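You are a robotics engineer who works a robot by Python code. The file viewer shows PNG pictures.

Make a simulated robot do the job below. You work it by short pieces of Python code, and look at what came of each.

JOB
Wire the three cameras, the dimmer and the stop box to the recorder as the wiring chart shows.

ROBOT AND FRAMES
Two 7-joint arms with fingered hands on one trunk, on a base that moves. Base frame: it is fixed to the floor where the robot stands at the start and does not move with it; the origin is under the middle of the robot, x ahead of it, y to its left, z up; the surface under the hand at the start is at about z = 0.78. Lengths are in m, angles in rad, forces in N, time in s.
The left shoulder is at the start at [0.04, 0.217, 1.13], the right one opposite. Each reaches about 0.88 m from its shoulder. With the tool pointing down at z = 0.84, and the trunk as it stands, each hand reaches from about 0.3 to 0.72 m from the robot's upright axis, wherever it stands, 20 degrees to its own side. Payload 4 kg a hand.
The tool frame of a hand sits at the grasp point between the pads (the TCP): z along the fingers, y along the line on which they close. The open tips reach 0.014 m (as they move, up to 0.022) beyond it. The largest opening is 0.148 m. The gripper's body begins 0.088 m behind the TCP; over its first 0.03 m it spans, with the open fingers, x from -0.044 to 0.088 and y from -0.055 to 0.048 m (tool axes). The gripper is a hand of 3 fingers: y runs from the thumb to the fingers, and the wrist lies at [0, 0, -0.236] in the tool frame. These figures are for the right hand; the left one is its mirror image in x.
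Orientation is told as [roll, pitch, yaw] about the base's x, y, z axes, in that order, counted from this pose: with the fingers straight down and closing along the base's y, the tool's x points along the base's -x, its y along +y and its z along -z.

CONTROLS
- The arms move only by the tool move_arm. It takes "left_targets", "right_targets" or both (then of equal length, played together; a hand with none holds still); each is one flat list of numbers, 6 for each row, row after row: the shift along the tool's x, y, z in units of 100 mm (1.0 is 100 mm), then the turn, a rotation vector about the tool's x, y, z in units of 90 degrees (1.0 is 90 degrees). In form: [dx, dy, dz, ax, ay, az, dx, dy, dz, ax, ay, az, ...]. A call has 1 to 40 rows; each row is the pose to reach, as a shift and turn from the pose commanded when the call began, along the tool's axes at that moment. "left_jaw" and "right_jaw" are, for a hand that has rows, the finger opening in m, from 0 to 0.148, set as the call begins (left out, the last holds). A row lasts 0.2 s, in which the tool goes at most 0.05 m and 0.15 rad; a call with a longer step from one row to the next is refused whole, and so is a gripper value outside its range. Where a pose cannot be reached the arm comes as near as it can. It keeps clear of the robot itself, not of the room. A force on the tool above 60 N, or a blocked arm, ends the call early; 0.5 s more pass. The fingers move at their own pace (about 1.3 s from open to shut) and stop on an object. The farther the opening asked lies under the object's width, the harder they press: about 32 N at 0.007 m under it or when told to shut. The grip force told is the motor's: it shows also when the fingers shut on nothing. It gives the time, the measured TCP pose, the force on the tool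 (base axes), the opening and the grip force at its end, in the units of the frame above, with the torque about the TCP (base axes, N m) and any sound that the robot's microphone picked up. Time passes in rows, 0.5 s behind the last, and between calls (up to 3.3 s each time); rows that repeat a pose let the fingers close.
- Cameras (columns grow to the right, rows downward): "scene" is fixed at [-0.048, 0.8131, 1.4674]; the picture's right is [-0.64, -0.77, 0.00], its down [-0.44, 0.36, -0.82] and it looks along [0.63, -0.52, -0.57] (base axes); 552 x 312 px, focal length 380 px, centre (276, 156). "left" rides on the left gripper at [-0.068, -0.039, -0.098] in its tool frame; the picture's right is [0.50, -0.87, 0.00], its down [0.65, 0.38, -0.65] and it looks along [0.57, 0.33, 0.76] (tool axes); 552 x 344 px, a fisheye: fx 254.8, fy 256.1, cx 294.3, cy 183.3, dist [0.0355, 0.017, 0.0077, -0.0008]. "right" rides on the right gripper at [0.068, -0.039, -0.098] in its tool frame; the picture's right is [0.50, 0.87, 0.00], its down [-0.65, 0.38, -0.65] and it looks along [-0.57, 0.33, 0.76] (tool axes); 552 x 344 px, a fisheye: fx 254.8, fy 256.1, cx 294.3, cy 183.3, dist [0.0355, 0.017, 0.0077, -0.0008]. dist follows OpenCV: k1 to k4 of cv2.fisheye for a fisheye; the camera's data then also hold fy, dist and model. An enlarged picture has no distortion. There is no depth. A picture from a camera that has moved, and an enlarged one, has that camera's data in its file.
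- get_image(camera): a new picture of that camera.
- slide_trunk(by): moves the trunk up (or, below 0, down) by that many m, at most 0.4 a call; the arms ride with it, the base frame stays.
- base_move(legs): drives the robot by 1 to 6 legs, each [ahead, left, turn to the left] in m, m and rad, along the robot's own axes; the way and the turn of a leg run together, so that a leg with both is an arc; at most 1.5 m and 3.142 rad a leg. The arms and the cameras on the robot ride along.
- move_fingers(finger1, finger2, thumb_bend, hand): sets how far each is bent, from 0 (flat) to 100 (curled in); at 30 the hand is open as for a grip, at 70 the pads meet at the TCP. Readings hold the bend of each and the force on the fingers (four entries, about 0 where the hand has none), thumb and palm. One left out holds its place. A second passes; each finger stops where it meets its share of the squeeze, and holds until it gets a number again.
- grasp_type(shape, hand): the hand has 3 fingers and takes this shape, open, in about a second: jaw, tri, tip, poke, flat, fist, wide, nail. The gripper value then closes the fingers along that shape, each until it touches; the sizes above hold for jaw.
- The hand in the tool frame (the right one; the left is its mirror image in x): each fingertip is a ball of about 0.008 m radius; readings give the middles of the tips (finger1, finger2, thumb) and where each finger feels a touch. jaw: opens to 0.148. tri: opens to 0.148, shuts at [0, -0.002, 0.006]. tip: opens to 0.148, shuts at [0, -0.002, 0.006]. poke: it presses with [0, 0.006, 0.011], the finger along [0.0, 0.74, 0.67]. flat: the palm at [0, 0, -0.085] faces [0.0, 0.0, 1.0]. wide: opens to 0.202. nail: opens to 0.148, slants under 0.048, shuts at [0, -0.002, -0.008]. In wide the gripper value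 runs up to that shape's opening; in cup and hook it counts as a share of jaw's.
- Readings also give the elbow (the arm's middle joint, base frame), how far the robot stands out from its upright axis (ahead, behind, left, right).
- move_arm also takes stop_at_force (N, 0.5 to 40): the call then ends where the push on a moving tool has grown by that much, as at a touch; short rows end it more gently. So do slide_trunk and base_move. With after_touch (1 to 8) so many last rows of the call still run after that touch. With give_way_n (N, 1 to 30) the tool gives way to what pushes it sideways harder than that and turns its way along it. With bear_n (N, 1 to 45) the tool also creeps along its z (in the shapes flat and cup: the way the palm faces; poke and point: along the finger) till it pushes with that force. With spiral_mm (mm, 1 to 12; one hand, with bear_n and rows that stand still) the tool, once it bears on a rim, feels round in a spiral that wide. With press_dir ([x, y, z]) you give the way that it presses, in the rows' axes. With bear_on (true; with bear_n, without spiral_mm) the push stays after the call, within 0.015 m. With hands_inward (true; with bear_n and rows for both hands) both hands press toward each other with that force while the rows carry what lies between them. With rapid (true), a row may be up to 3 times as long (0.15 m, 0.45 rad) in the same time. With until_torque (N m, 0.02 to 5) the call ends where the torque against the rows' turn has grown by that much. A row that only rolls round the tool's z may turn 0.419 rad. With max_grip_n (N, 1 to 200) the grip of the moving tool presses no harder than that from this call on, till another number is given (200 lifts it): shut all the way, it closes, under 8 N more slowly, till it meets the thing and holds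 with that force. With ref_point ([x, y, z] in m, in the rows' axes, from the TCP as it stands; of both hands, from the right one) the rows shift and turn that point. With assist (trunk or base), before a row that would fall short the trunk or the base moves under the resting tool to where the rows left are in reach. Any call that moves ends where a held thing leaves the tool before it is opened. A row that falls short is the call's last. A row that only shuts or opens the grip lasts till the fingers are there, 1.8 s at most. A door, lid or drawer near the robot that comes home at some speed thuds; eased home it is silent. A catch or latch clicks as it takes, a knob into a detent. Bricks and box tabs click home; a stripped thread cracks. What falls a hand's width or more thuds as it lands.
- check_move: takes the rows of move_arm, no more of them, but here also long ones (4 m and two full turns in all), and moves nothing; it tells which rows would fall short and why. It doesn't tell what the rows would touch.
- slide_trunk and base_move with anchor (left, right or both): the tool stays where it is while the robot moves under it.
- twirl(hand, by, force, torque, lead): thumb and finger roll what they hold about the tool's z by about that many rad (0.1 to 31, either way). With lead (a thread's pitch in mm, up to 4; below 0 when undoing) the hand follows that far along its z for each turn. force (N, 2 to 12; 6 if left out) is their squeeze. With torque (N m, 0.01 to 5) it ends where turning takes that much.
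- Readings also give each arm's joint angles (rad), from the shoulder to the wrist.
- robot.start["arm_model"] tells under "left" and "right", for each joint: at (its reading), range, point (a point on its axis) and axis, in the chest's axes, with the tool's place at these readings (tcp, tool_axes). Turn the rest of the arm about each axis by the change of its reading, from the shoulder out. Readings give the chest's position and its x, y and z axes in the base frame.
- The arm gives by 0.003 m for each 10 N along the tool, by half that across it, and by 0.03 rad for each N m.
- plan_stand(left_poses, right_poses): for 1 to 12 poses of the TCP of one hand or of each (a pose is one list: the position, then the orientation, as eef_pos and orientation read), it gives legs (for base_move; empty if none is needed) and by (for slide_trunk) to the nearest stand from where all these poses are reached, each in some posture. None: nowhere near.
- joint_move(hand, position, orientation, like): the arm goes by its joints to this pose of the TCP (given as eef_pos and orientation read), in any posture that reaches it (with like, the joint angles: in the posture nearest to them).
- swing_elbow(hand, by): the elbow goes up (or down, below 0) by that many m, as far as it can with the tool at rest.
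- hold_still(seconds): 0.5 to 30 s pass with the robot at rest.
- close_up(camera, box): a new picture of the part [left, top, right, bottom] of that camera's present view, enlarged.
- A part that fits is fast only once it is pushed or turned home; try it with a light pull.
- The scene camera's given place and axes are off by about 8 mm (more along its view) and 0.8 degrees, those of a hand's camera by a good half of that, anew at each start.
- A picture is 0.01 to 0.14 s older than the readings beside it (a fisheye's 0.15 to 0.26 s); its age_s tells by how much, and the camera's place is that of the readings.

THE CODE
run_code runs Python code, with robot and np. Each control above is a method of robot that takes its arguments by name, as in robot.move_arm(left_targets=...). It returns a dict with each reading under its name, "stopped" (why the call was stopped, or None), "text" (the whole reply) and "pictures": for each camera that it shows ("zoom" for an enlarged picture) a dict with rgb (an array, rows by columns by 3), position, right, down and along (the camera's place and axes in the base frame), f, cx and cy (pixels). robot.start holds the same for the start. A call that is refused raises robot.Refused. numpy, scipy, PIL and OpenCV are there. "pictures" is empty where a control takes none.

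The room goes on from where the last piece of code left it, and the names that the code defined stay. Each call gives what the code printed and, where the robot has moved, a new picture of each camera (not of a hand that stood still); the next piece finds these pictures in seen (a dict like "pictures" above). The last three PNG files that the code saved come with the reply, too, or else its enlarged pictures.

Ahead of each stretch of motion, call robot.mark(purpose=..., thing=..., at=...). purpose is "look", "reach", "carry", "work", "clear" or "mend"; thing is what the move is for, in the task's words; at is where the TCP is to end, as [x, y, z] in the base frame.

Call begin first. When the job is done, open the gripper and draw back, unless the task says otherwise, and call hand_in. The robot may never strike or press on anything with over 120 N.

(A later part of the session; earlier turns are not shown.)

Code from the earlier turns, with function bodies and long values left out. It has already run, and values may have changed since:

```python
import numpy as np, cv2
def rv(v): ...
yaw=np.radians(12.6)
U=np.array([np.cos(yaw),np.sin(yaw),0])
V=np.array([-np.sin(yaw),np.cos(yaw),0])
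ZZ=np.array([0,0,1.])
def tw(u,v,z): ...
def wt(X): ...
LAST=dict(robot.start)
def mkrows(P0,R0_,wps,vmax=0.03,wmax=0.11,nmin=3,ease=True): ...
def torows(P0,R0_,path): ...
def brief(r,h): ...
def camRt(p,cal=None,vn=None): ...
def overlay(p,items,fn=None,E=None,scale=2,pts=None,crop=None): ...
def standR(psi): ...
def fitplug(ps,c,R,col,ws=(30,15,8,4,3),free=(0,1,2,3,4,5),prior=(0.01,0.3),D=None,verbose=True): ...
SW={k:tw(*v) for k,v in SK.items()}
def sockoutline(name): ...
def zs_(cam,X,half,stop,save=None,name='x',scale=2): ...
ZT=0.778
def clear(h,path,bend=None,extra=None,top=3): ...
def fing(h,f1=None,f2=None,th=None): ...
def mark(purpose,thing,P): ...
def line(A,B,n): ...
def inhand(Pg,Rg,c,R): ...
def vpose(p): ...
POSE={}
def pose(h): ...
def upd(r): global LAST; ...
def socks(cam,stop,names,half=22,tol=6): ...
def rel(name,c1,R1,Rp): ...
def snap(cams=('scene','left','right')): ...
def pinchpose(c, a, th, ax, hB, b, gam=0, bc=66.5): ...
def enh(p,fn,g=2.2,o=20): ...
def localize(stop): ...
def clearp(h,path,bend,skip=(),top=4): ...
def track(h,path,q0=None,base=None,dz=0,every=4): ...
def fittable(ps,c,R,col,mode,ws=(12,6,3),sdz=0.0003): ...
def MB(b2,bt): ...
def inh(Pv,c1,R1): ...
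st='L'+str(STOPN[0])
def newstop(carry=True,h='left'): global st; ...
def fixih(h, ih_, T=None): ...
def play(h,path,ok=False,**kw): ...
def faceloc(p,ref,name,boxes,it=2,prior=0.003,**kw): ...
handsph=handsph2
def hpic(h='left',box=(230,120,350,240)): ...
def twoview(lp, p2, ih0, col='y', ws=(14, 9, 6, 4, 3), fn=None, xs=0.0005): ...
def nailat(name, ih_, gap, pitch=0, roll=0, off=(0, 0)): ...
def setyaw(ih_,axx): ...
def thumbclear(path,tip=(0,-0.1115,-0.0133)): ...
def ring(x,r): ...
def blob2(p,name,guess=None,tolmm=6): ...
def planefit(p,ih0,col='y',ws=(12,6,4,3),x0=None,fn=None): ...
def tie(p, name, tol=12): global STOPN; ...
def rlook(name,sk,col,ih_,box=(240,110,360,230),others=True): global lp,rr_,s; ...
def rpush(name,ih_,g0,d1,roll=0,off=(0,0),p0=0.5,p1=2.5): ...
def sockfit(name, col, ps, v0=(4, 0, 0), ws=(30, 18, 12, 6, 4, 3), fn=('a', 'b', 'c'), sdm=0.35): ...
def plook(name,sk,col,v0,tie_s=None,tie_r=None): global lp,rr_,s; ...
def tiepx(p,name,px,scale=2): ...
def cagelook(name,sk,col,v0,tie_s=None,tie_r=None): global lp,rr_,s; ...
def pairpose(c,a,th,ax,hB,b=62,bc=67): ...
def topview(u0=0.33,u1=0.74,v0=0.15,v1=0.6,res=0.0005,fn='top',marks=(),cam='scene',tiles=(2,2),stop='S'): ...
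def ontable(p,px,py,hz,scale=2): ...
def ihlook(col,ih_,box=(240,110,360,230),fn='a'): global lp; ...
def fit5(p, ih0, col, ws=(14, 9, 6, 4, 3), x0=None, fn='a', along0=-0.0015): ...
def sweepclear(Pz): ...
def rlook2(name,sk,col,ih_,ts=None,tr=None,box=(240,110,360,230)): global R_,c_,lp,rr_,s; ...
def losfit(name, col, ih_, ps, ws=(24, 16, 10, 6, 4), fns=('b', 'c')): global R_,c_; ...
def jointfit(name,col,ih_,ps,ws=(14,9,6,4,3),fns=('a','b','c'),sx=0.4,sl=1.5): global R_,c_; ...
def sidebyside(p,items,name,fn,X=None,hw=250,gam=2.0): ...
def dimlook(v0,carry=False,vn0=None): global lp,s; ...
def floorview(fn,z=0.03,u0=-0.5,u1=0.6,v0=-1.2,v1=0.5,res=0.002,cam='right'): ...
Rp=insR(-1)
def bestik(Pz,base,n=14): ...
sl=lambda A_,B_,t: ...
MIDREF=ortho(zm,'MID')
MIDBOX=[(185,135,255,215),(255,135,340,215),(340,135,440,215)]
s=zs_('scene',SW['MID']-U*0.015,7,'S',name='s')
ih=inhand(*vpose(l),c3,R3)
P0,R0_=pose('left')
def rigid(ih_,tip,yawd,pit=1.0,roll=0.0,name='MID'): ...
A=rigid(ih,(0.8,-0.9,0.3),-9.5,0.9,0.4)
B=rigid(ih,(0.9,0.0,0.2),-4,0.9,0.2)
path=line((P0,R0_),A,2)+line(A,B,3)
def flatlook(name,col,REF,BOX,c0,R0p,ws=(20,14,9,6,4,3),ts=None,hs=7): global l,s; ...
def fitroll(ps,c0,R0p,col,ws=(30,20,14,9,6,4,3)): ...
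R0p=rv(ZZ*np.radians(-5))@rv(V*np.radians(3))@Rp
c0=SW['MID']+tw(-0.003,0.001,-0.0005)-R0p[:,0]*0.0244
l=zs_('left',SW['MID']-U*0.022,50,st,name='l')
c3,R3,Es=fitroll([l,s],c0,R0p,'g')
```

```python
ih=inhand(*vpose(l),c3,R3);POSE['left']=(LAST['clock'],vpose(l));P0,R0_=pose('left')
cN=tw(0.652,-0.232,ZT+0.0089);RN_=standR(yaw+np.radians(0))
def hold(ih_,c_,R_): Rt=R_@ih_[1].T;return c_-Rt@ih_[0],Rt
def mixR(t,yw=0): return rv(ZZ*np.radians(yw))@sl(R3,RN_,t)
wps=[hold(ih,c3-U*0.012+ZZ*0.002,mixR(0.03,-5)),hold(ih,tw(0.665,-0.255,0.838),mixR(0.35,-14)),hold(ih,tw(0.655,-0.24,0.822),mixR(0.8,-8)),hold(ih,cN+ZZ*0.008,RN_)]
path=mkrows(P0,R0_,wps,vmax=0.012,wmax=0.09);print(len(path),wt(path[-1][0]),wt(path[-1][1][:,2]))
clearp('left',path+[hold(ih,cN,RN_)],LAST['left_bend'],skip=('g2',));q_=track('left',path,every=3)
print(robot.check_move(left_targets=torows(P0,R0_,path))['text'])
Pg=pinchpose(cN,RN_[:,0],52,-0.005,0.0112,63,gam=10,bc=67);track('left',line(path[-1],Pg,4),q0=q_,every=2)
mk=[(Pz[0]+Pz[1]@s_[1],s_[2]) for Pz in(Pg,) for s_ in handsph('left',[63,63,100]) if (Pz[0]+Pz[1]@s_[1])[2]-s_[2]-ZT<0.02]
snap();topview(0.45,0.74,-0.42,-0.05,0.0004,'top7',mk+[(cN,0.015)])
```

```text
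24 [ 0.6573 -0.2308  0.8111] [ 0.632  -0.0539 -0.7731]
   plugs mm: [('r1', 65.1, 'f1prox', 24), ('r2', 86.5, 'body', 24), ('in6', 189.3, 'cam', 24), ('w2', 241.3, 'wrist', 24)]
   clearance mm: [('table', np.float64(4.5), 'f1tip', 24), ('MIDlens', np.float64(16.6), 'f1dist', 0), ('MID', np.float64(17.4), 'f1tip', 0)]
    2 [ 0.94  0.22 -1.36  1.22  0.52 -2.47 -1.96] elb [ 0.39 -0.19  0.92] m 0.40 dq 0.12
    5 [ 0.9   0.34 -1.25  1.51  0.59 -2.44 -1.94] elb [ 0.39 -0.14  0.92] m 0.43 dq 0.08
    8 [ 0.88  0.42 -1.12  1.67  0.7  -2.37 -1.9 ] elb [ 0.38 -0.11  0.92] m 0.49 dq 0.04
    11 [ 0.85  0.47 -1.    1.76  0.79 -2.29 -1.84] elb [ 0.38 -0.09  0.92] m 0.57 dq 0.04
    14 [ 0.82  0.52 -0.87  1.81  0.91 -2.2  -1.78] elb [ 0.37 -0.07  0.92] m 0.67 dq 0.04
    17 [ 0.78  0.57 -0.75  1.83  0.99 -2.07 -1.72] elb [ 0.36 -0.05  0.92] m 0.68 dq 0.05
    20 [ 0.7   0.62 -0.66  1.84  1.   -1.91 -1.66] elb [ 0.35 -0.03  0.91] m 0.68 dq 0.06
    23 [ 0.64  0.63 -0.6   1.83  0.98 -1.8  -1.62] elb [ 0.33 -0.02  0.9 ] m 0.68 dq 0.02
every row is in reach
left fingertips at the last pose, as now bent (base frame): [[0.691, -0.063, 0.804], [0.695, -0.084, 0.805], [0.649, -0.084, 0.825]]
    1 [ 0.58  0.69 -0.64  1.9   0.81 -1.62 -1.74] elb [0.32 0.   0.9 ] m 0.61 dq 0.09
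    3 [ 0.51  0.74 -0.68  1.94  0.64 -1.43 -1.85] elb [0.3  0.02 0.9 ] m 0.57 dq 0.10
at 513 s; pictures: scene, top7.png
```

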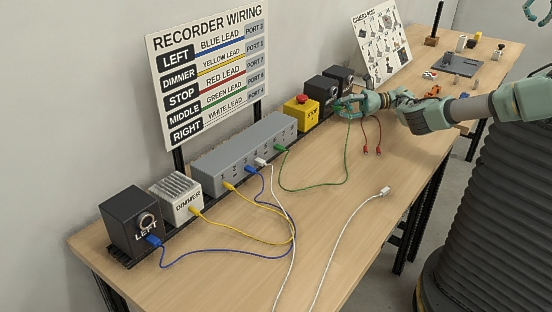

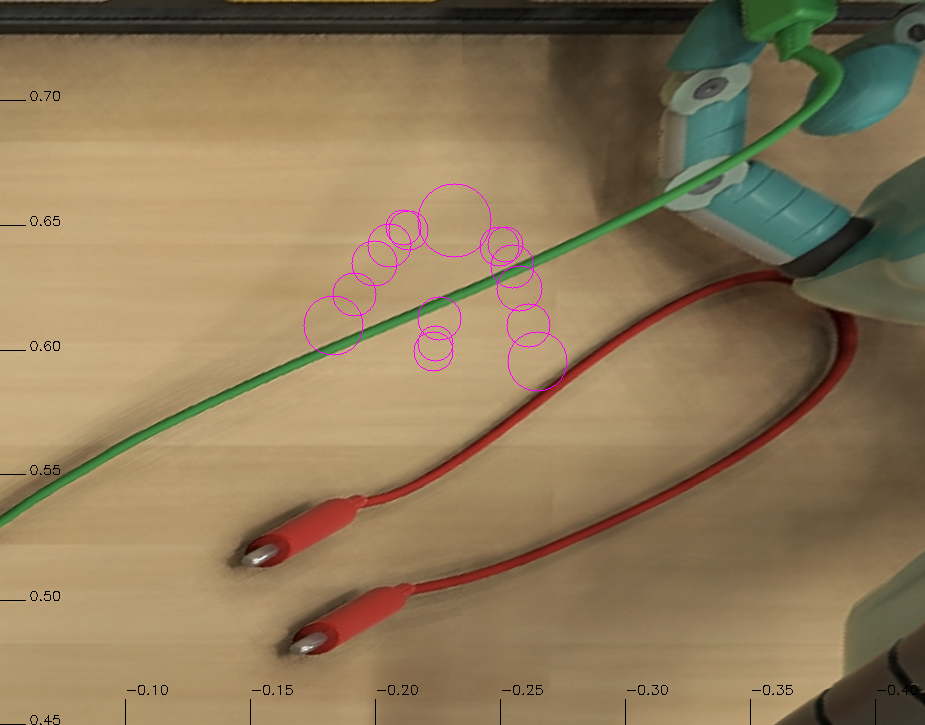

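```python
RN_=standR(yaw+np.radians(-12));cN=tw(0.655,-0.236,ZT+0.0089)
wps=[hold(ih,c3-U*0.012+ZZ*0.002,mixR(0.03,-5)),hold(ih,tw(0.667,-0.256,0.838),mixR(0.35,-12)),hold(ih,tw(0.658,-0.243,0.822),mixR(0.8,-5)),hold(ih,cN+ZZ*0.009,RN_)]
path=mkrows(P0,R0_,wps,vmax=0.012,wmax=0.09)
mark('mend','green plug (grip it anew)',hold(ih,cN,RN_)[0])
r=play('left',path+[path[-1]]*2,ok=True);print(LAST['left_touch'])
newstop(False,'left');socks('left',st,['MID','STOP'],tol=8);localize(st)
l=hpic(box=(220,110,360,250));Pv=vpose(l);s=zs_('scene',cN+ZZ*0.009,9,'S',name='s')
c4,R4,Es=fitroll([l],Pv[0]+Pv[1]@ih[0],Pv[1]@ih[1],'g',ws=(24,16,12,9,6,4,3));ih4=inh(Pv,c4,R4);print(wt(c4),wt(R4[:,0]),wt(R4[:,1]))
overlay(enh(l,None,1.5,5),[(c4,R4,'g')],'a',Es[0]);_=overlay(enh(s,None,1.5,5),[(c4,R4,'g')],'b')
```

```text
t 518.4 stopped None | uvz [ 0.6614 -0.2362  0.814 ] F(uvz) [ 0.1  0.1 -0.5] T [-0.01 -0.02  0.03] w 0.0369 gf 6.2
   q [0.675, 0.721, -0.63, 1.833, 1.077, -1.623, -1.862] elb [0.336 0.006 0.915] bend [68.0, 68.0, 100.0] ff [6.3, 6.3, 0.0, 0.0, 0.0, 0.1] tips [[-0.0103, 0.0053, 0.006], [0.0115, 0.0065, 0.0062], [0.0, 0.0281, -0.0388]]
   > left joints allow a turn about the tool's z of: [1.222, -4.538]
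   err mm(uvz) [ 0.5 -0.3 -0.6] deg [ 0.13 -0.17  0.01] rows 25
[[-0.006, 0.0045, 0.0055], [0.006, 0.0064, 0.0054], None]
  s MID [  8.9 -18.1]
  loc L148 [-0.3  0.8  0.2] [-0.08 -0.05  0.03] res 0.3
  fit n [105] med px 0.41 sd(mm,deg) [0.07 0.2  0.21 1.19 0.37 0.38]
  in hand mm [-2.1 13.4  8.6] axis [ 0.038 -0.799  0.601] thick [0.978 0.154 0.143]
  touch [array([ 5.1,  6.8, -5.7]), array([4. , 8.3, 6.3]), None] tips [array([ 4.6,  5.1, -9.7]), array([ 4.6,  8.7, 11.8]), array([-40.2,  29.2,  -2.5])]
[ 0.6553 -0.2366  0.7987] [ 0.9829 -0.1805  0.037 ] [-0.0528 -0.0835  0.9951]
at 518 s; pictures: scene, left, a.png, b.png
```

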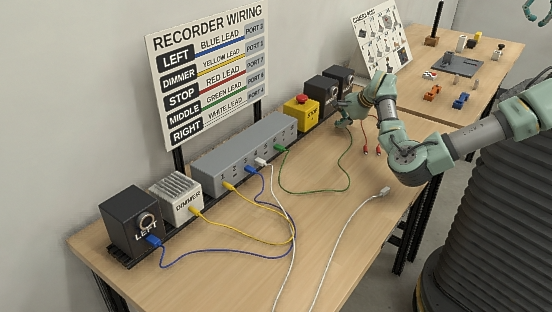

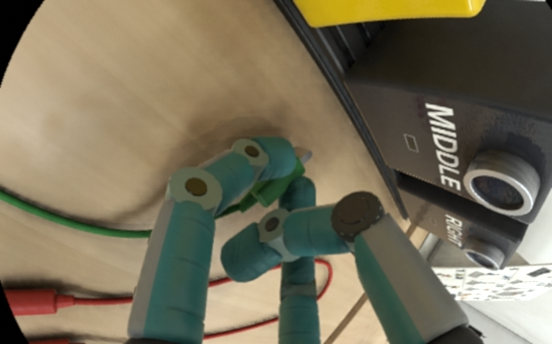

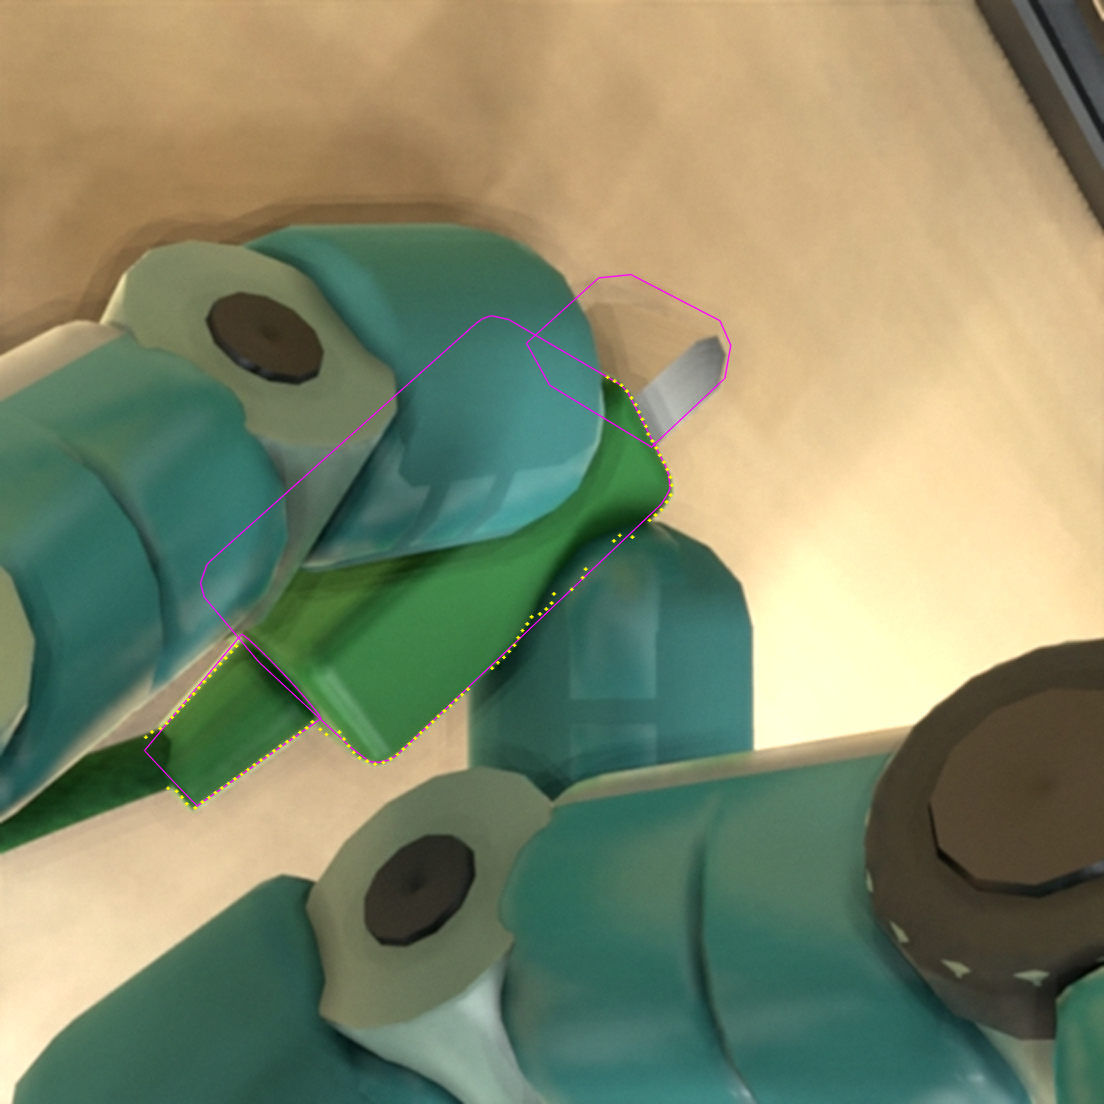

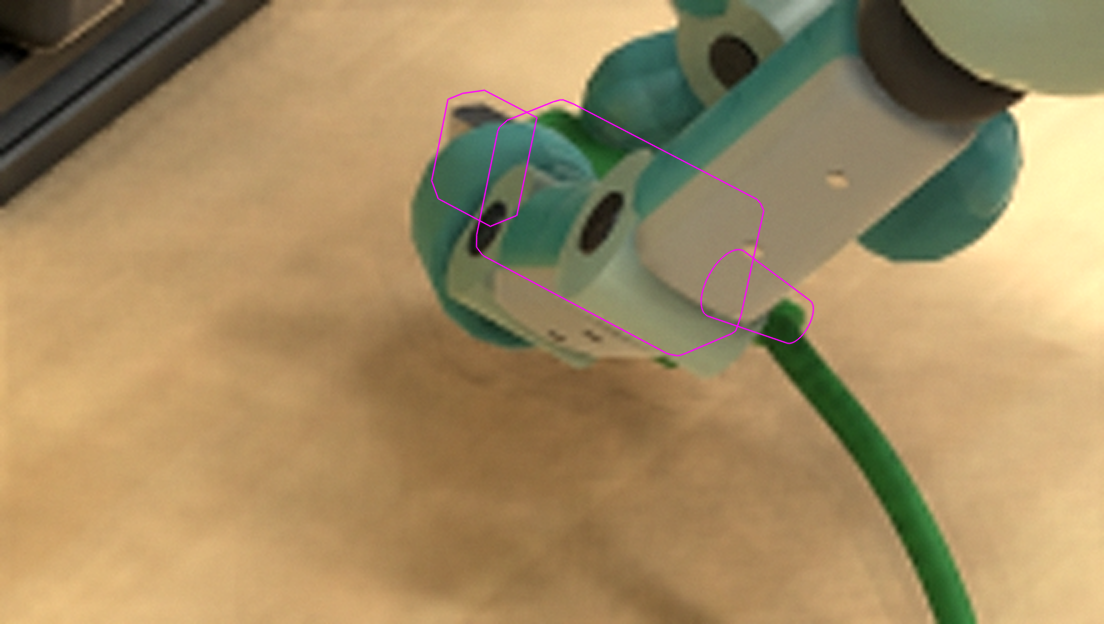

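```python
POSE['left']=(LAST['clock'],vpose(l));P0,R0_=pose('left')
path=[(P0-ZZ*x_,R0_) for x_ in (0.003,0.006,0.008,0.0095,0.011,0.0125)]
r=play('left',path,ok=True);print(LAST['left_touch'])
r=fing('left',63.5,63.5)
r=upd(robot.hold_still(seconds=0.5));brief(r,'left')
newstop(False,'left');socks('left',st,['MID'],tol=8);localize(st)
l=hpic(box=(220,110,360,250))
cg,Rg,Es=fittable([l],cN,RN_,'g','stand',ws=(24,16,12,6,3));_=overlay(enh(l,None,1.5,5),[(cg,Rg,'g')],'a',Es[0]);_=inh(vpose(l),cg,Rg)
```

```text
t 520.1 stopped None | uvz [ 0.6608 -0.2372  0.8018] F(uvz) [-1.4 -0.4  4.1] T [0.02 0.05 0.02] w 0.0401 gf 5.8
   q [0.654, 0.717, -0.634, 1.815, 1.042, -1.578, -1.885] elb [0.33  0.005 0.913] bend [66.0, 69.0, 100.0] ff [5.6, 6.6, 0.0, 0.0, 0.0, 0.0] tips [[-0.0131, 0.0047, 0.009], [0.0087, 0.0052, 0.0051], [-0.001, 0.0274, -0.0398]]
   > left joints allow a turn about the tool's z of: [1.222, -4.363]
   err mm(uvz) [-0.5 -1.   0.3] deg [0.22 0.07 0.09] rows 6
[[-0.007, 0.0059, 0.0083], [0.0048, 0.0045, 0.0047], None]
t 521.6 stopped None | uvz [ 0.6622 -0.2341  0.8013] F(uvz) [-0.4  0.4  1.6] T [-0.01  0.   -0.03] w 0.0356 gf 1.7
   q [0.653, 0.719, -0.634, 1.815, 1.04, -1.578, -1.885] elb [0.33  0.005 0.913] bend [67.0, 63.0, 100.0] ff [2.2, 0.5, 0.1, 0.1, 0.0, 0.1] tips [[-0.0075, 0.0085, 0.007], [0.0189, 0.0109, 0.0041], [-0.0004, 0.0288, -0.0375]]
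t 522.1 stopped None | uvz [ 0.6597 -0.2369  0.8016] F(uvz) [-0.5 -0.8  1.4] T [ 0.03 -0.02 -0.03] w 0.043 gf 1.0
   q [0.653, 0.719, -0.635, 1.815, 1.044, -1.578, -1.883] elb [0.33  0.005 0.913] bend [61.0, 64.0, 100.0] ff [2.0, 0.1, 0.0, 0.0, 0.1, 0.0] tips [[-0.0243, 0.0044, 0.0087], [0.0156, 0.0101, 0.0046], [-0.0017, 0.0281, -0.0382]]
  s MID [ -5.8 -32.8]
  loc L149 [ 0.2  1.6 -0. ] [-0.1   0.03  0.06] res 0.4
  table fit uvz [ 0.6528 -0.2369  0.7872] yaw -9.4 dz 0.0 n [137] med 1.13
  in hand mm [ 0.6 14.   5.6] axis [ 0.015 -0.777  0.629] thick [0.993 0.084 0.08 ]
  touch [array([ 12.5,  -9. , -22. ]), None, None] tips [array([  9. ,   0.7, -25.3]), array([ 2.6,  4.9, 14.5]), array([-38.6,  24.8,  -4.6])]
at 522 s; pictures: scene, left, a.png
```

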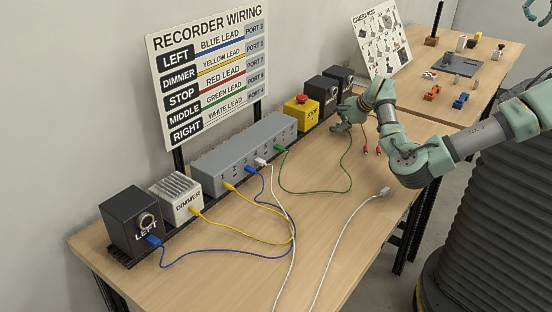

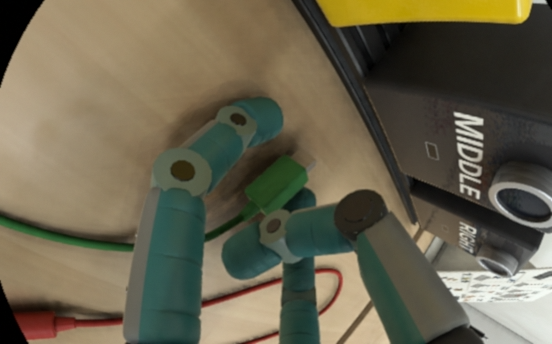

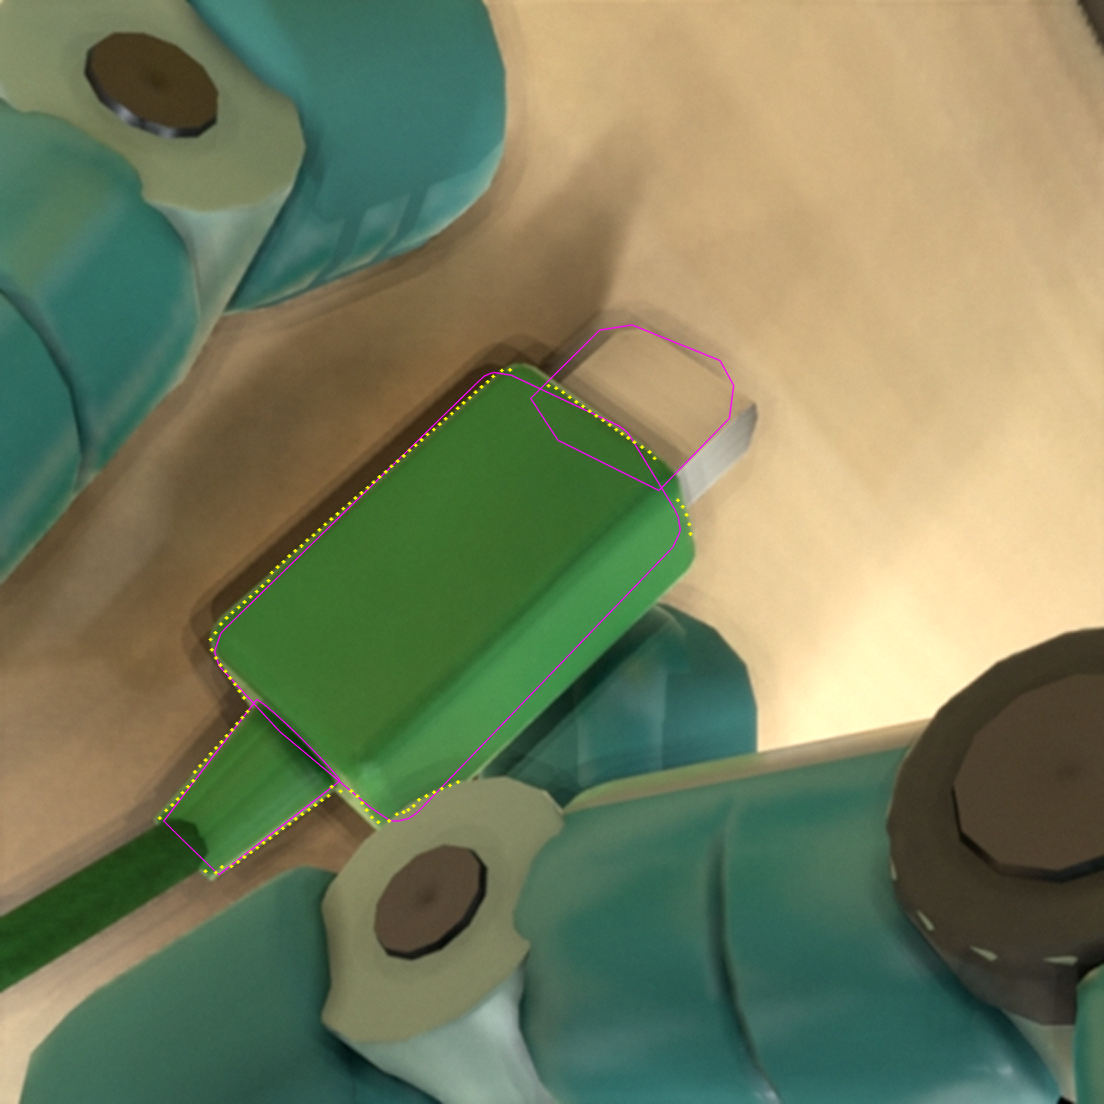

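```python
s=zs_('scene',cg,9,'S',name='s')
best=[]
for rl in (10,20,30):
    R0p=Rg@rv([np.radians(rl),0,0]);c0=cg+Rg[:,2]*0.0085*np.sin(np.radians(rl))+ZZ*0.001
    c5,R5,Es=fitplug([l],c0,R0p,'g',ws=(16,12,9,6,4,3),prior=(0.003,0.2));print(wt(c5),wt(R5[:,0]),wt(R5[:,1]))
_=overlay(enh(l,None,1.5,5),[(c5,R5,'g')],'a',Es[0]);_=inh(vpose(l),c5,R5);_=overlay(enh(s,None,1.5,5),[(c5,R5,'g')],'b')
print(wt(vpose(l)[0]),wt(vpose(l)[1][:,0]),wt(vpose(l)[1][:,2]))
```

```text
fit n [165] med px 0.31 sd(mm,deg) [0.06 0.12 0.16 0.77 0.46 0.32]
[ 0.6526 -0.2349  0.7907] [ 0.9702 -0.2404 -0.0313] [-0.0453 -0.3066  0.9508]
  fit n [164] med px 0.29 sd(mm,deg) [0.03 0.08 0.14 0.86 0.34 0.2 ]
[ 0.6526 -0.2351  0.7905] [ 0.9781 -0.2076  0.0124] [-0.0862 -0.3505  0.9326]
  fit n [85] med px 0.65 sd(mm,deg) [0.06 0.12 0.21 1.22 0.49 0.27]
[ 0.6526 -0.2363  0.7902] [ 0.9825 -0.1775 -0.0563] [-0.0065 -0.3348  0.9423]
  in hand mm [ 0.4 12.2  3. ] axis [ 0.022 -0.74   0.673] thick [0.899 0.31  0.311]
  touch [array([ 13.2, -17.8, -16.7]), None, None] tips [array([  9. ,  -9.9, -22.9]), array([ 3. ,  6.9, 13.5]), array([-39.5,  17.3,  -9.8])]
[ 0.6604 -0.2359  0.8002] [-0.1481 -0.9823  0.1152] [ 0.6075 -0.1822 -0.7732]
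at 522 s; pictures: a.png, b.png
```

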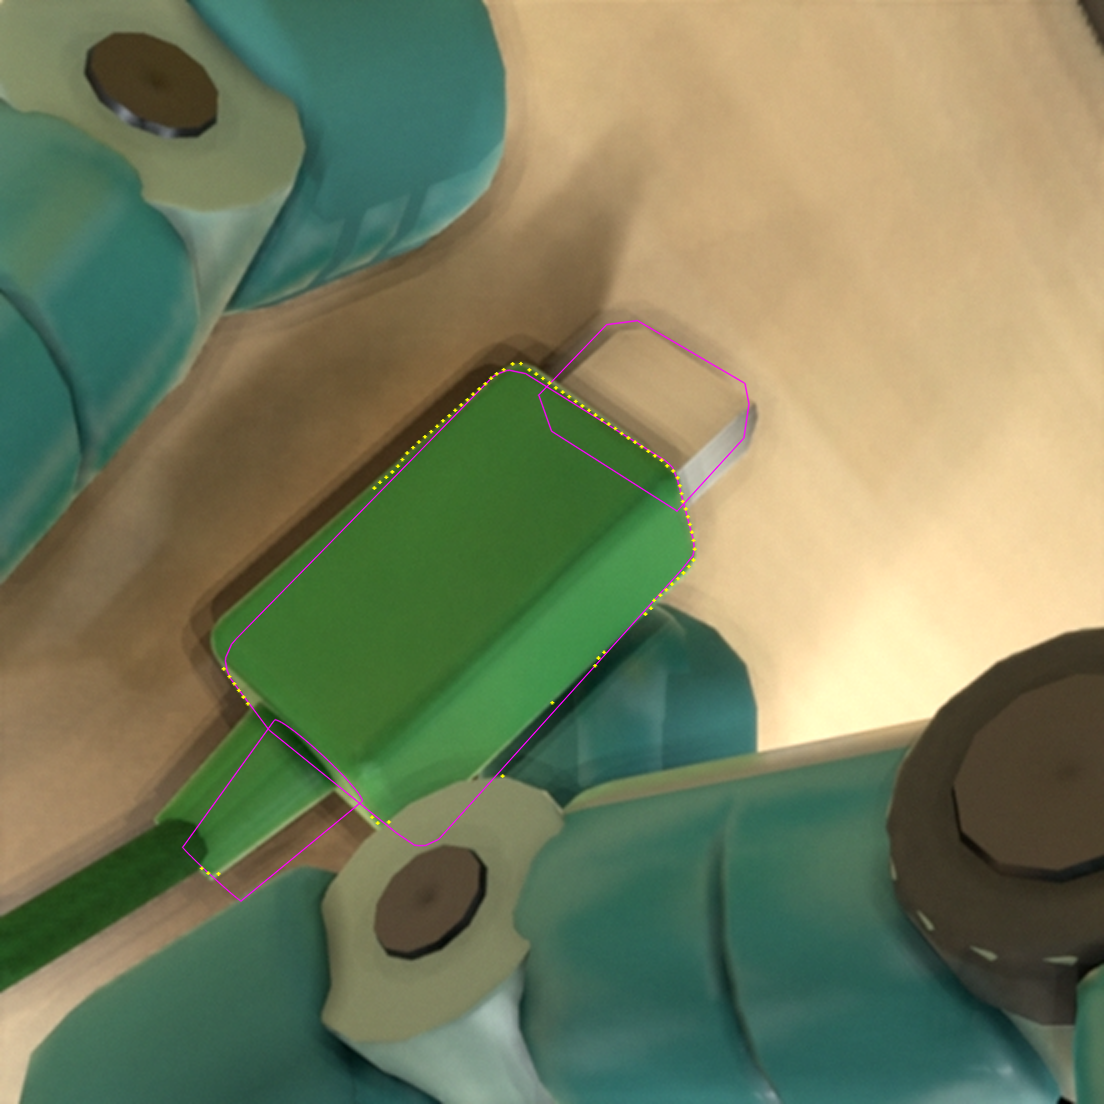

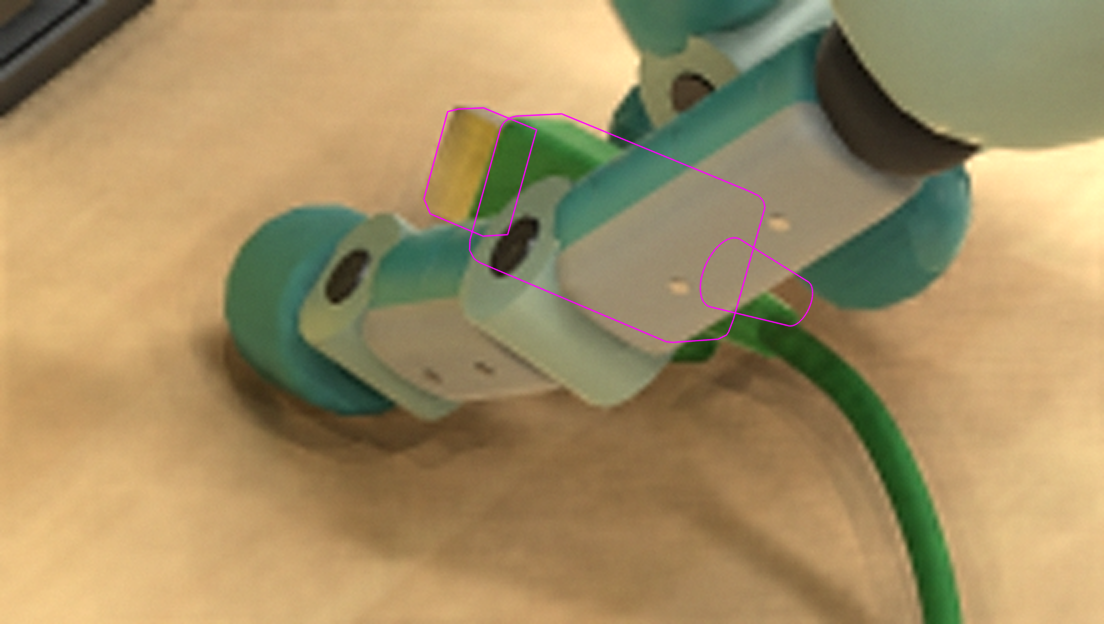

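```python
R0p=Rg@rv([np.radians(20),0,0]);c5,R5,Es=fitplug([l],cg+Rg[:,2]*0.003+ZZ*0.001,R0p,'g',ws=(16,12,9,6,4,3),prior=(0.003,0.2))
o,C=camRt(l);d=(c5-o)/np.linalg.norm(c5-o);edge=c5-R5[:,1]*0.0081+R5[:,2]*0.0056;lam=(ZT+0.0002-edge[2])/d[2];c5=c5+d*lam;edge=edge+d*lam;print('slide',lam*1000,wt(c5),wt(edge))
ag=R5[:,0].copy();ag[2]=0;ag/=np.linalg.norm(ag);left_=np.cross(ZZ,ag);cu=edge+left_*0.0056;cu[2]=ZT+0.0085;print('upright centre',wt(cu))
POSE['left']=(LAST['clock'],vpose(l));P0,R0_=pose('left')
Pg=pinchpose(cu,ag,52,-0.0045,0.0098,63.5,gam=2,bc=67)
path=mkrows(P0,R0_,[(P0*0.6+Pg[0]*0.4+ZZ*0.002,sl(R0_,Pg[1],0.45)),(Pg[0]+ZZ*0.001,Pg[1])],vmax=0.004,wmax=0.06)+[(Pg[0]-ZZ*x_,Pg[1]) for x_ in (0.001,0.0025,0.004,0.005)]
for P_,R_ in [(P0,R0_)]+path:
    f2=P_+R_@np.array([0.0172,0.0098,0.006]);f1=P_+R_@np.array([-0.0172,0.0098,0.006]);print((R5.T@(f2-c5)*1000).round(1),'heights f1 %.1f f2 %.1f'%((f1[2]-ZT)*1000,(f2[2]-ZT)*1000))
track('left',path,every=4)
```

```text
fit n [163] med px 0.27 sd(mm,deg) [0.04 0.09 0.13 0.75 0.38 0.26]
slide 3.4758439150336824 [ 0.6528 -0.2372  0.7881] [ 0.6521 -0.2397  0.7786]
upright centre [ 0.6534 -0.2343  0.7869]
[ 4.6  8.3 13.7] heights f1 9.0 f2 13.0
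[ 3.8  8.6 13.5] heights f1 9.7 f2 13.3
[ 2.   8.9 13.1] heights f1 10.8 f2 13.8
[-0.7  8.6 12.8] heights f1 11.5 f2 13.6
[-3.6  7.7 12.8] heights f1 11.6 f2 12.8
[-5.9  6.6 12.8] heights f1 11.4 f2 11.8
[-7.   6.  12.9] heights f1 11.2 f2 11.2
[-7.   4.1 13.6] heights f1 9.2 f2 9.2
[-7.   2.7 14. ] heights f1 7.7 f2 7.7
[-7.   1.3 14.5] heights f1 6.2 f2 6.2
[-6.9  0.3 14.9] heights f1 5.2 f2 5.2
    3 [ 0.54  0.75 -0.64  1.9   0.78 -1.39 -1.97] elb [0.31 0.02 0.9 ] m 0.62 dq 0.08
    7 [ 0.49  0.76 -0.65  1.92  0.67 -1.31 -1.99] elb [0.29 0.03 0.9 ] m 0.60 dq 0.00
    9 [ 0.49  0.76 -0.65  1.91  0.66 -1.3  -2.  ] elb [0.29 0.03 0.9 ] m 0.60 dq 0.00
at 522 s; pictures: none, as the robot has not moved
```

```python
mark('mend','green plug (grip it anew)',Pg[0])
r=play('left',path,ok=True);print(LAST['left_touch']);Plow=path[-1]
newstop(False,'left');socks('left',st,['MID'],tol=8);localize(st)
l=hpic(box=(220,110,360,250));c6,R6,Es=fitplug([l],c5,R5,'g',ws=(20,16,12,9,6,4,3),prior=(0.003,0.2));print(wt(c6),wt(R6[:,0]),wt(R6[:,1]))
_=overlay(enh(l,None,1.5,5),[(c6,R6,'g')],'a',Es[0]);_=inh(vpose(l),c6,R6)
```

```text
t 525.1 stopped None | uvz [ 0.6483 -0.2336  0.801 ] F(uvz) [-1.1 -0.6  8.6] T [0.06 0.07 0.06] w 0.0354 gf 4.5
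   q [0.497, 0.773, -0.644, 1.943, 0.688, -1.326, -1.986] elb [0.291 0.031 0.897] bend [63.0, 63.0, 100.0] ff [5.0, 3.4, 0.0, 0.0, 0.0, 0.1] tips [[-0.017, 0.0103, 0.0055], [0.0179, 0.0097, 0.0068], [-0.0017, 0.0281, -0.0382]]
   > left joints allow a turn about the tool's z of: [2.269, -2.618]
   err mm(uvz) [0.4 0.6 4.5] deg [ 0.29 -0.14  0.3 ] rows 10
[[-0.0203, 0.0182, 0.0115], [0.0205, 0.0168, 0.012], None]
  s MID [ 12.8 -23.1]
  loc L150 [-0.3  0.9  0.4] [-0.11 -0.07  0.03] res 0.3
  fit n [179] med px 0.27 sd(mm,deg) [0.06 0.05 0.1  0.44 0.32 0.19]
[ 0.6488 -0.2341  0.7922] [ 0.9567 -0.2885 -0.0393] [-0.0988 -0.4486  0.8882]
  in hand mm [0.5 4.6 5.7] axis [ 0.028 -0.582  0.813] thick [0.888 0.387 0.247]
  touch [array([ -3.7, -22.3, -11.8]), array([-1.4, -2.9, 24. ]), None] tips [array([ -3.9, -12. , -13.4]), array([-1.5,  3.7, 17.7]), array([-49.4,   5.4,  -3.7])]
at 525 s; pictures: scene, left, a.png
```

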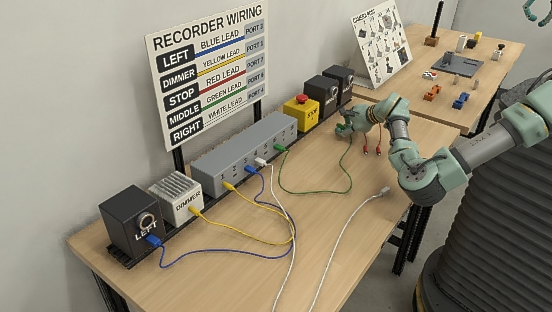

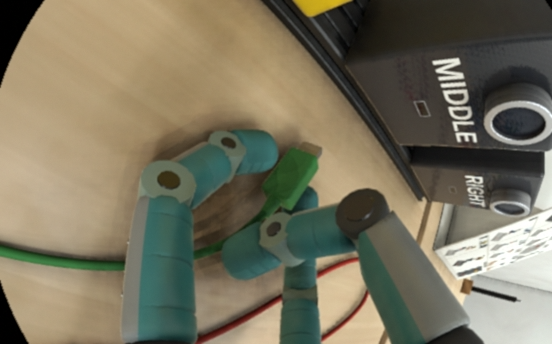

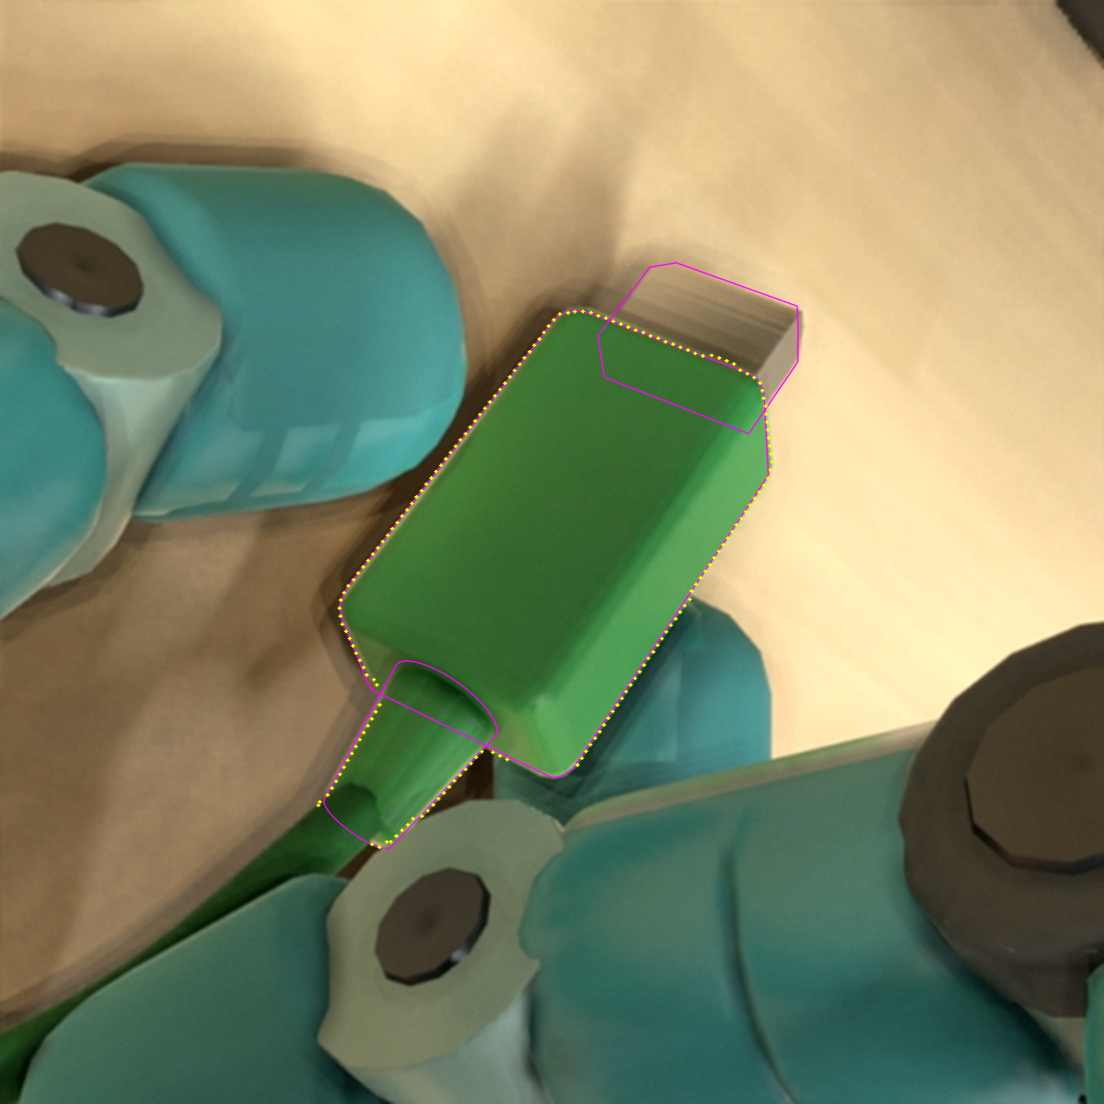

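```python
r=fing('left',69.5,69.5);print(LAST['left_touch'])
if min(LAST['left_finger forces'][:2])<8: r=fing('left',69.5,69.5);print(LAST['left_touch'])
r=upd(robot.hold_still(seconds=0.5));brief(r,'left')
newstop(False,'left');socks('left',st,['MID'],tol=8);localize(st)
l=hpic(box=(220,110,360,250))
cu2=tw(0.6495,-0.2335,ZT+0.0095);Ru=standR(yaw+np.radians(-14))
c6,R6,Es=fitroll([l],cu2,Ru,'g');print(wt(c6),wt(R6[:,0]),wt(R6[:,1]))
_=overlay(enh(l,None,1.5,5),[(c6,R6,'g')],'a',Es[0]);ih=fixih('left',inh(vpose(l),c6,R6));print((ih[0]*1000).round(1),[(ih[1].T@(np.array(t)-ih[0])*1000).round(1) for t in LAST['left_touch'][:2]])
```

```text
t 526.5 stopped None | uvz [ 0.6489 -0.234   0.7996] F(uvz) [-0.7 -2.4  5.2] T [ 0.01 -0.01 -0.02] w 0.0402 gf 4.9
   q [0.494, 0.773, -0.646, 1.943, 0.684, -1.321, -1.988] elb [0.291 0.03  0.895] bend [65.0, 67.0, 100.0] ff [7.3, 2.4, 0.1, 0.0, 0.1, 0.0] tips [[-0.0136, 0.0048, 0.0096], [0.0107, 0.0042, 0.0086], [-0.0002, 0.0281, -0.0386]]
[[-0.0118, 0.0077, 0.0159], [0.0041, 0.0026, 0.0083], None]
t 528.0 stopped None | uvz [ 0.6492 -0.2342  0.7998] F(uvz) [ 1.5 -2.   7. ] T [-0.11  0.02  0.05] w 0.0371 gf 9.3
   q [0.496, 0.771, -0.642, 1.941, 0.686, -1.318, -1.984] elb [0.295 0.032 0.898] bend [70.0, 65.0, 100.0] ff [6.4, 12.5, 0.0, 0.1, 0.0, 0.1] tips [[-0.008, 0.0019, 0.006], [0.0139, 0.0096, 0.0068], [-0.0001, 0.0285, -0.0382]]
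[[-0.0024, 0.0034, 0.0054], [0.0128, 0.0118, 0.0089], None]
t 528.6 stopped None | uvz [ 0.6489 -0.2342  0.7996] F(uvz) [ 0.4 -1.8  7.1] T [-0.16  0.02  0.02] w 0.0378 gf 9.7
   q [0.496, 0.771, -0.642, 1.941, 0.686, -1.318, -1.986] elb [0.295 0.032 0.898] bend [70.0, 65.0, 100.0] ff [6.3, 12.4, 0.0, 0.0, 0.0, 0.1] tips [[-0.008, 0.0019, 0.006], [0.0139, 0.0096, 0.0068], [-0.0007, 0.0291, -0.0392]]
  s MID [ -1.1 -22.2]
  loc L151 [0.1 1.  0.1] [-0.1   0.    0.05] res 0.4
  fit n [111] med px 0.38 sd(mm,deg) [0.19 0.17 0.22 0.5  0.27 0.31]
[ 0.6506 -0.2373  0.7911] [ 0.8583 -0.5083 -0.0702] [-0.0763 -0.2618  0.9621]
  in hand mm [2.3 4.4 7.5] axis [ 0.265 -0.532  0.804] thick [ 0.923  0.383 -0.051]
  touch [array([-2.6, -0.4, -4.3]), array([ 0.4, -2.8, 12.8]), None] tips [array([ -2.6,  -0.1, -10.4]), array([-0.3, -0.3, 12.7]), array([-51.5,   8.2,   9.1])]
  slide 7.2 mm
[ 6.2  6.7 13. ] [array([-6.8,  3.5, -8.6]), array([-3.9,  1.1,  8.6])]
at 529 s; pictures: scene, a.png
```

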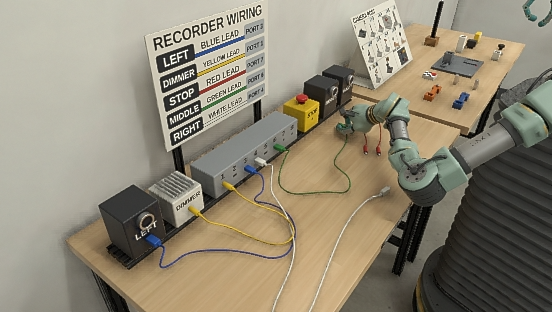

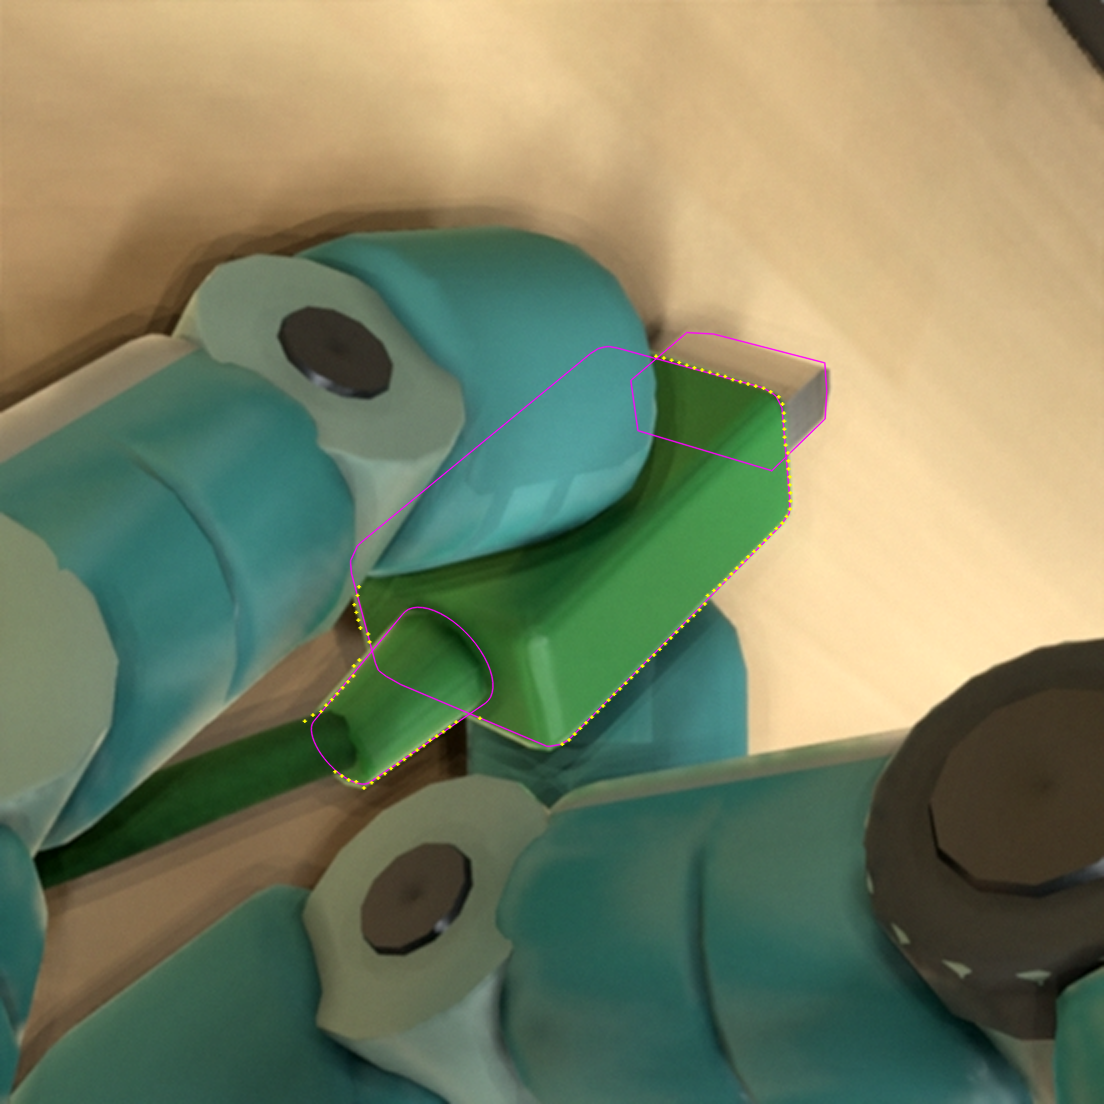

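```python
POSE['left']=(LAST['clock'],Plow);P0,R0_=Plow;P1=(P0+ZZ*0.004,R0_)
r=play('left',line(Plow,P1,2)+[P1],ok=True);print(LAST['left_touch'])
```

```text
t 529.5 stopped None | uvz [ 0.6487 -0.2331  0.8009] F(uvz) [ 0.5 -1.3  3.7] T [-0.06  0.01  0.02] w 0.0378 gf 6.8
   q [0.494, 0.766, -0.625, 1.946, 0.703, -1.339, -1.997] elb [0.295 0.028 0.892] bend [69.0, 65.0, 100.0] ff [5.8, 8.3, 0.0, 0.1, 0.0, 0.0] tips [[-0.0079, 0.0028, 0.0054], [0.0136, 0.0099, 0.0058], [-0.0009, 0.0285, -0.0405]]
   > left joints allow a turn about the tool's z of: [2.269, -2.618]
   err mm(uvz) [-0.2  1.1 -2.7] deg [-0.29 -0.06  0.17] rows 3
[[-0.0028, 0.0051, 0.0066], [0.0108, 0.0109, 0.0078], None]
at 530 s; pictures: scene
```

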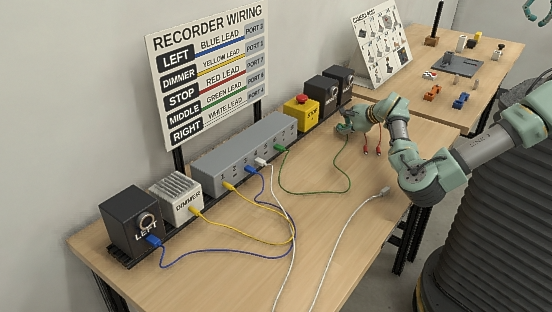

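```python
r=fing('left',67.3,69.5);print(LAST['left_touch'])
r=upd(robot.hold_still(seconds=0.6));brief(r,'left');print(LAST['left_touch'])
newstop(False,'left');socks('left',st,['MID'],tol=8);localize(st)
l=hpic(box=(220,110,360,250))
c6,R6,Es=fitroll([l],tw(0.650,-0.234,ZT+0.011),standR(yaw+np.radians(-18)),'g');print(wt(c6),wt(R6[:,0]),wt(R6[:,1]))
_=overlay(enh(l,None,1.5,5),[(c6,R6,'g')],'a',Es[0]);ih=fixih('left',inh(vpose(l),c6,R6));print((ih[0]*1000).round(1),[(ih[1].T@(np.array(t)-ih[0])*1000).round(1) for t in LAST['left_touch'][:2]])
```

```text
t 530.9 stopped None | uvz [ 0.6493 -0.232   0.7997] F(uvz) [ 0.9  0.7 -0.1] T [-0.04 -0.04  0.03] w 0.0405 gf 5.5
   q [0.494, 0.768, -0.627, 1.946, 0.702, -1.34, -1.997] elb [0.295 0.028 0.892] bend [66.0, 70.0, 100.0] ff [5.5, 5.5, 0.0, 0.0, 0.0, 0.0] tips [[-0.0133, 0.0025, 0.0086], [0.0096, -0.0026, 0.0073], [0.0003, 0.0288, -0.039]]
[[-0.0079, 0.002, 0.0075], [0.0046, -0.0024, 0.0085], None]
t 531.6 stopped None | uvz [ 0.6493 -0.232   0.7997] F(uvz) [-0.1  0.1  0.1] T [ 0.01 -0.   -0.01] w 0.0372 gf 6.3
   q [0.494, 0.768, -0.627, 1.946, 0.702, -1.34, -1.997] elb [0.295 0.028 0.892] bend [68.0, 69.0, 100.0] ff [6.3, 6.1, 0.1, 0.1, 0.1, 0.0] tips [[-0.0102, 0.0036, 0.0071], [0.0124, -0.0031, 0.008], [0.0002, 0.029, -0.0373]]
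[[-0.0048, 0.0028, 0.0079], [0.0056, -0.0011, 0.0071], None]
  s MID [ -8.7 -20.1]
  loc L152 [0.4 0.9 0. ] [-0.09  0.04  0.06] res 0.3
  fit n [68] med px 1.27 sd(mm,deg) [1.22 0.81 0.85 1.86 1.88 1.65]
[ 0.6435 -0.2114  0.8153] [ 0.8546 -0.4138 -0.3136] [ 0.2894 -0.1219  0.9494]
  in hand mm [-19.3  -6.  -18.2] axis [ 0.173 -0.329  0.928] thick [ 0.984  0.099 -0.148]
  touch [array([ 23.8, -16.5,  11.3]), array([ 26.2, -12.2,  21.3]), None] tips [array([ 21.9, -17.3,   6.2]), array([ 28.9, -10.3,  27.6]), array([-25.9, -25.6,  25.5])]
  slide 37.7 mm
[ 0.4  6.5 11.4] [array([-2.9,  4.4, -5. ]), array([-0.6,  8.8,  5. ])]
at 532 s; pictures: scene, a.png
```

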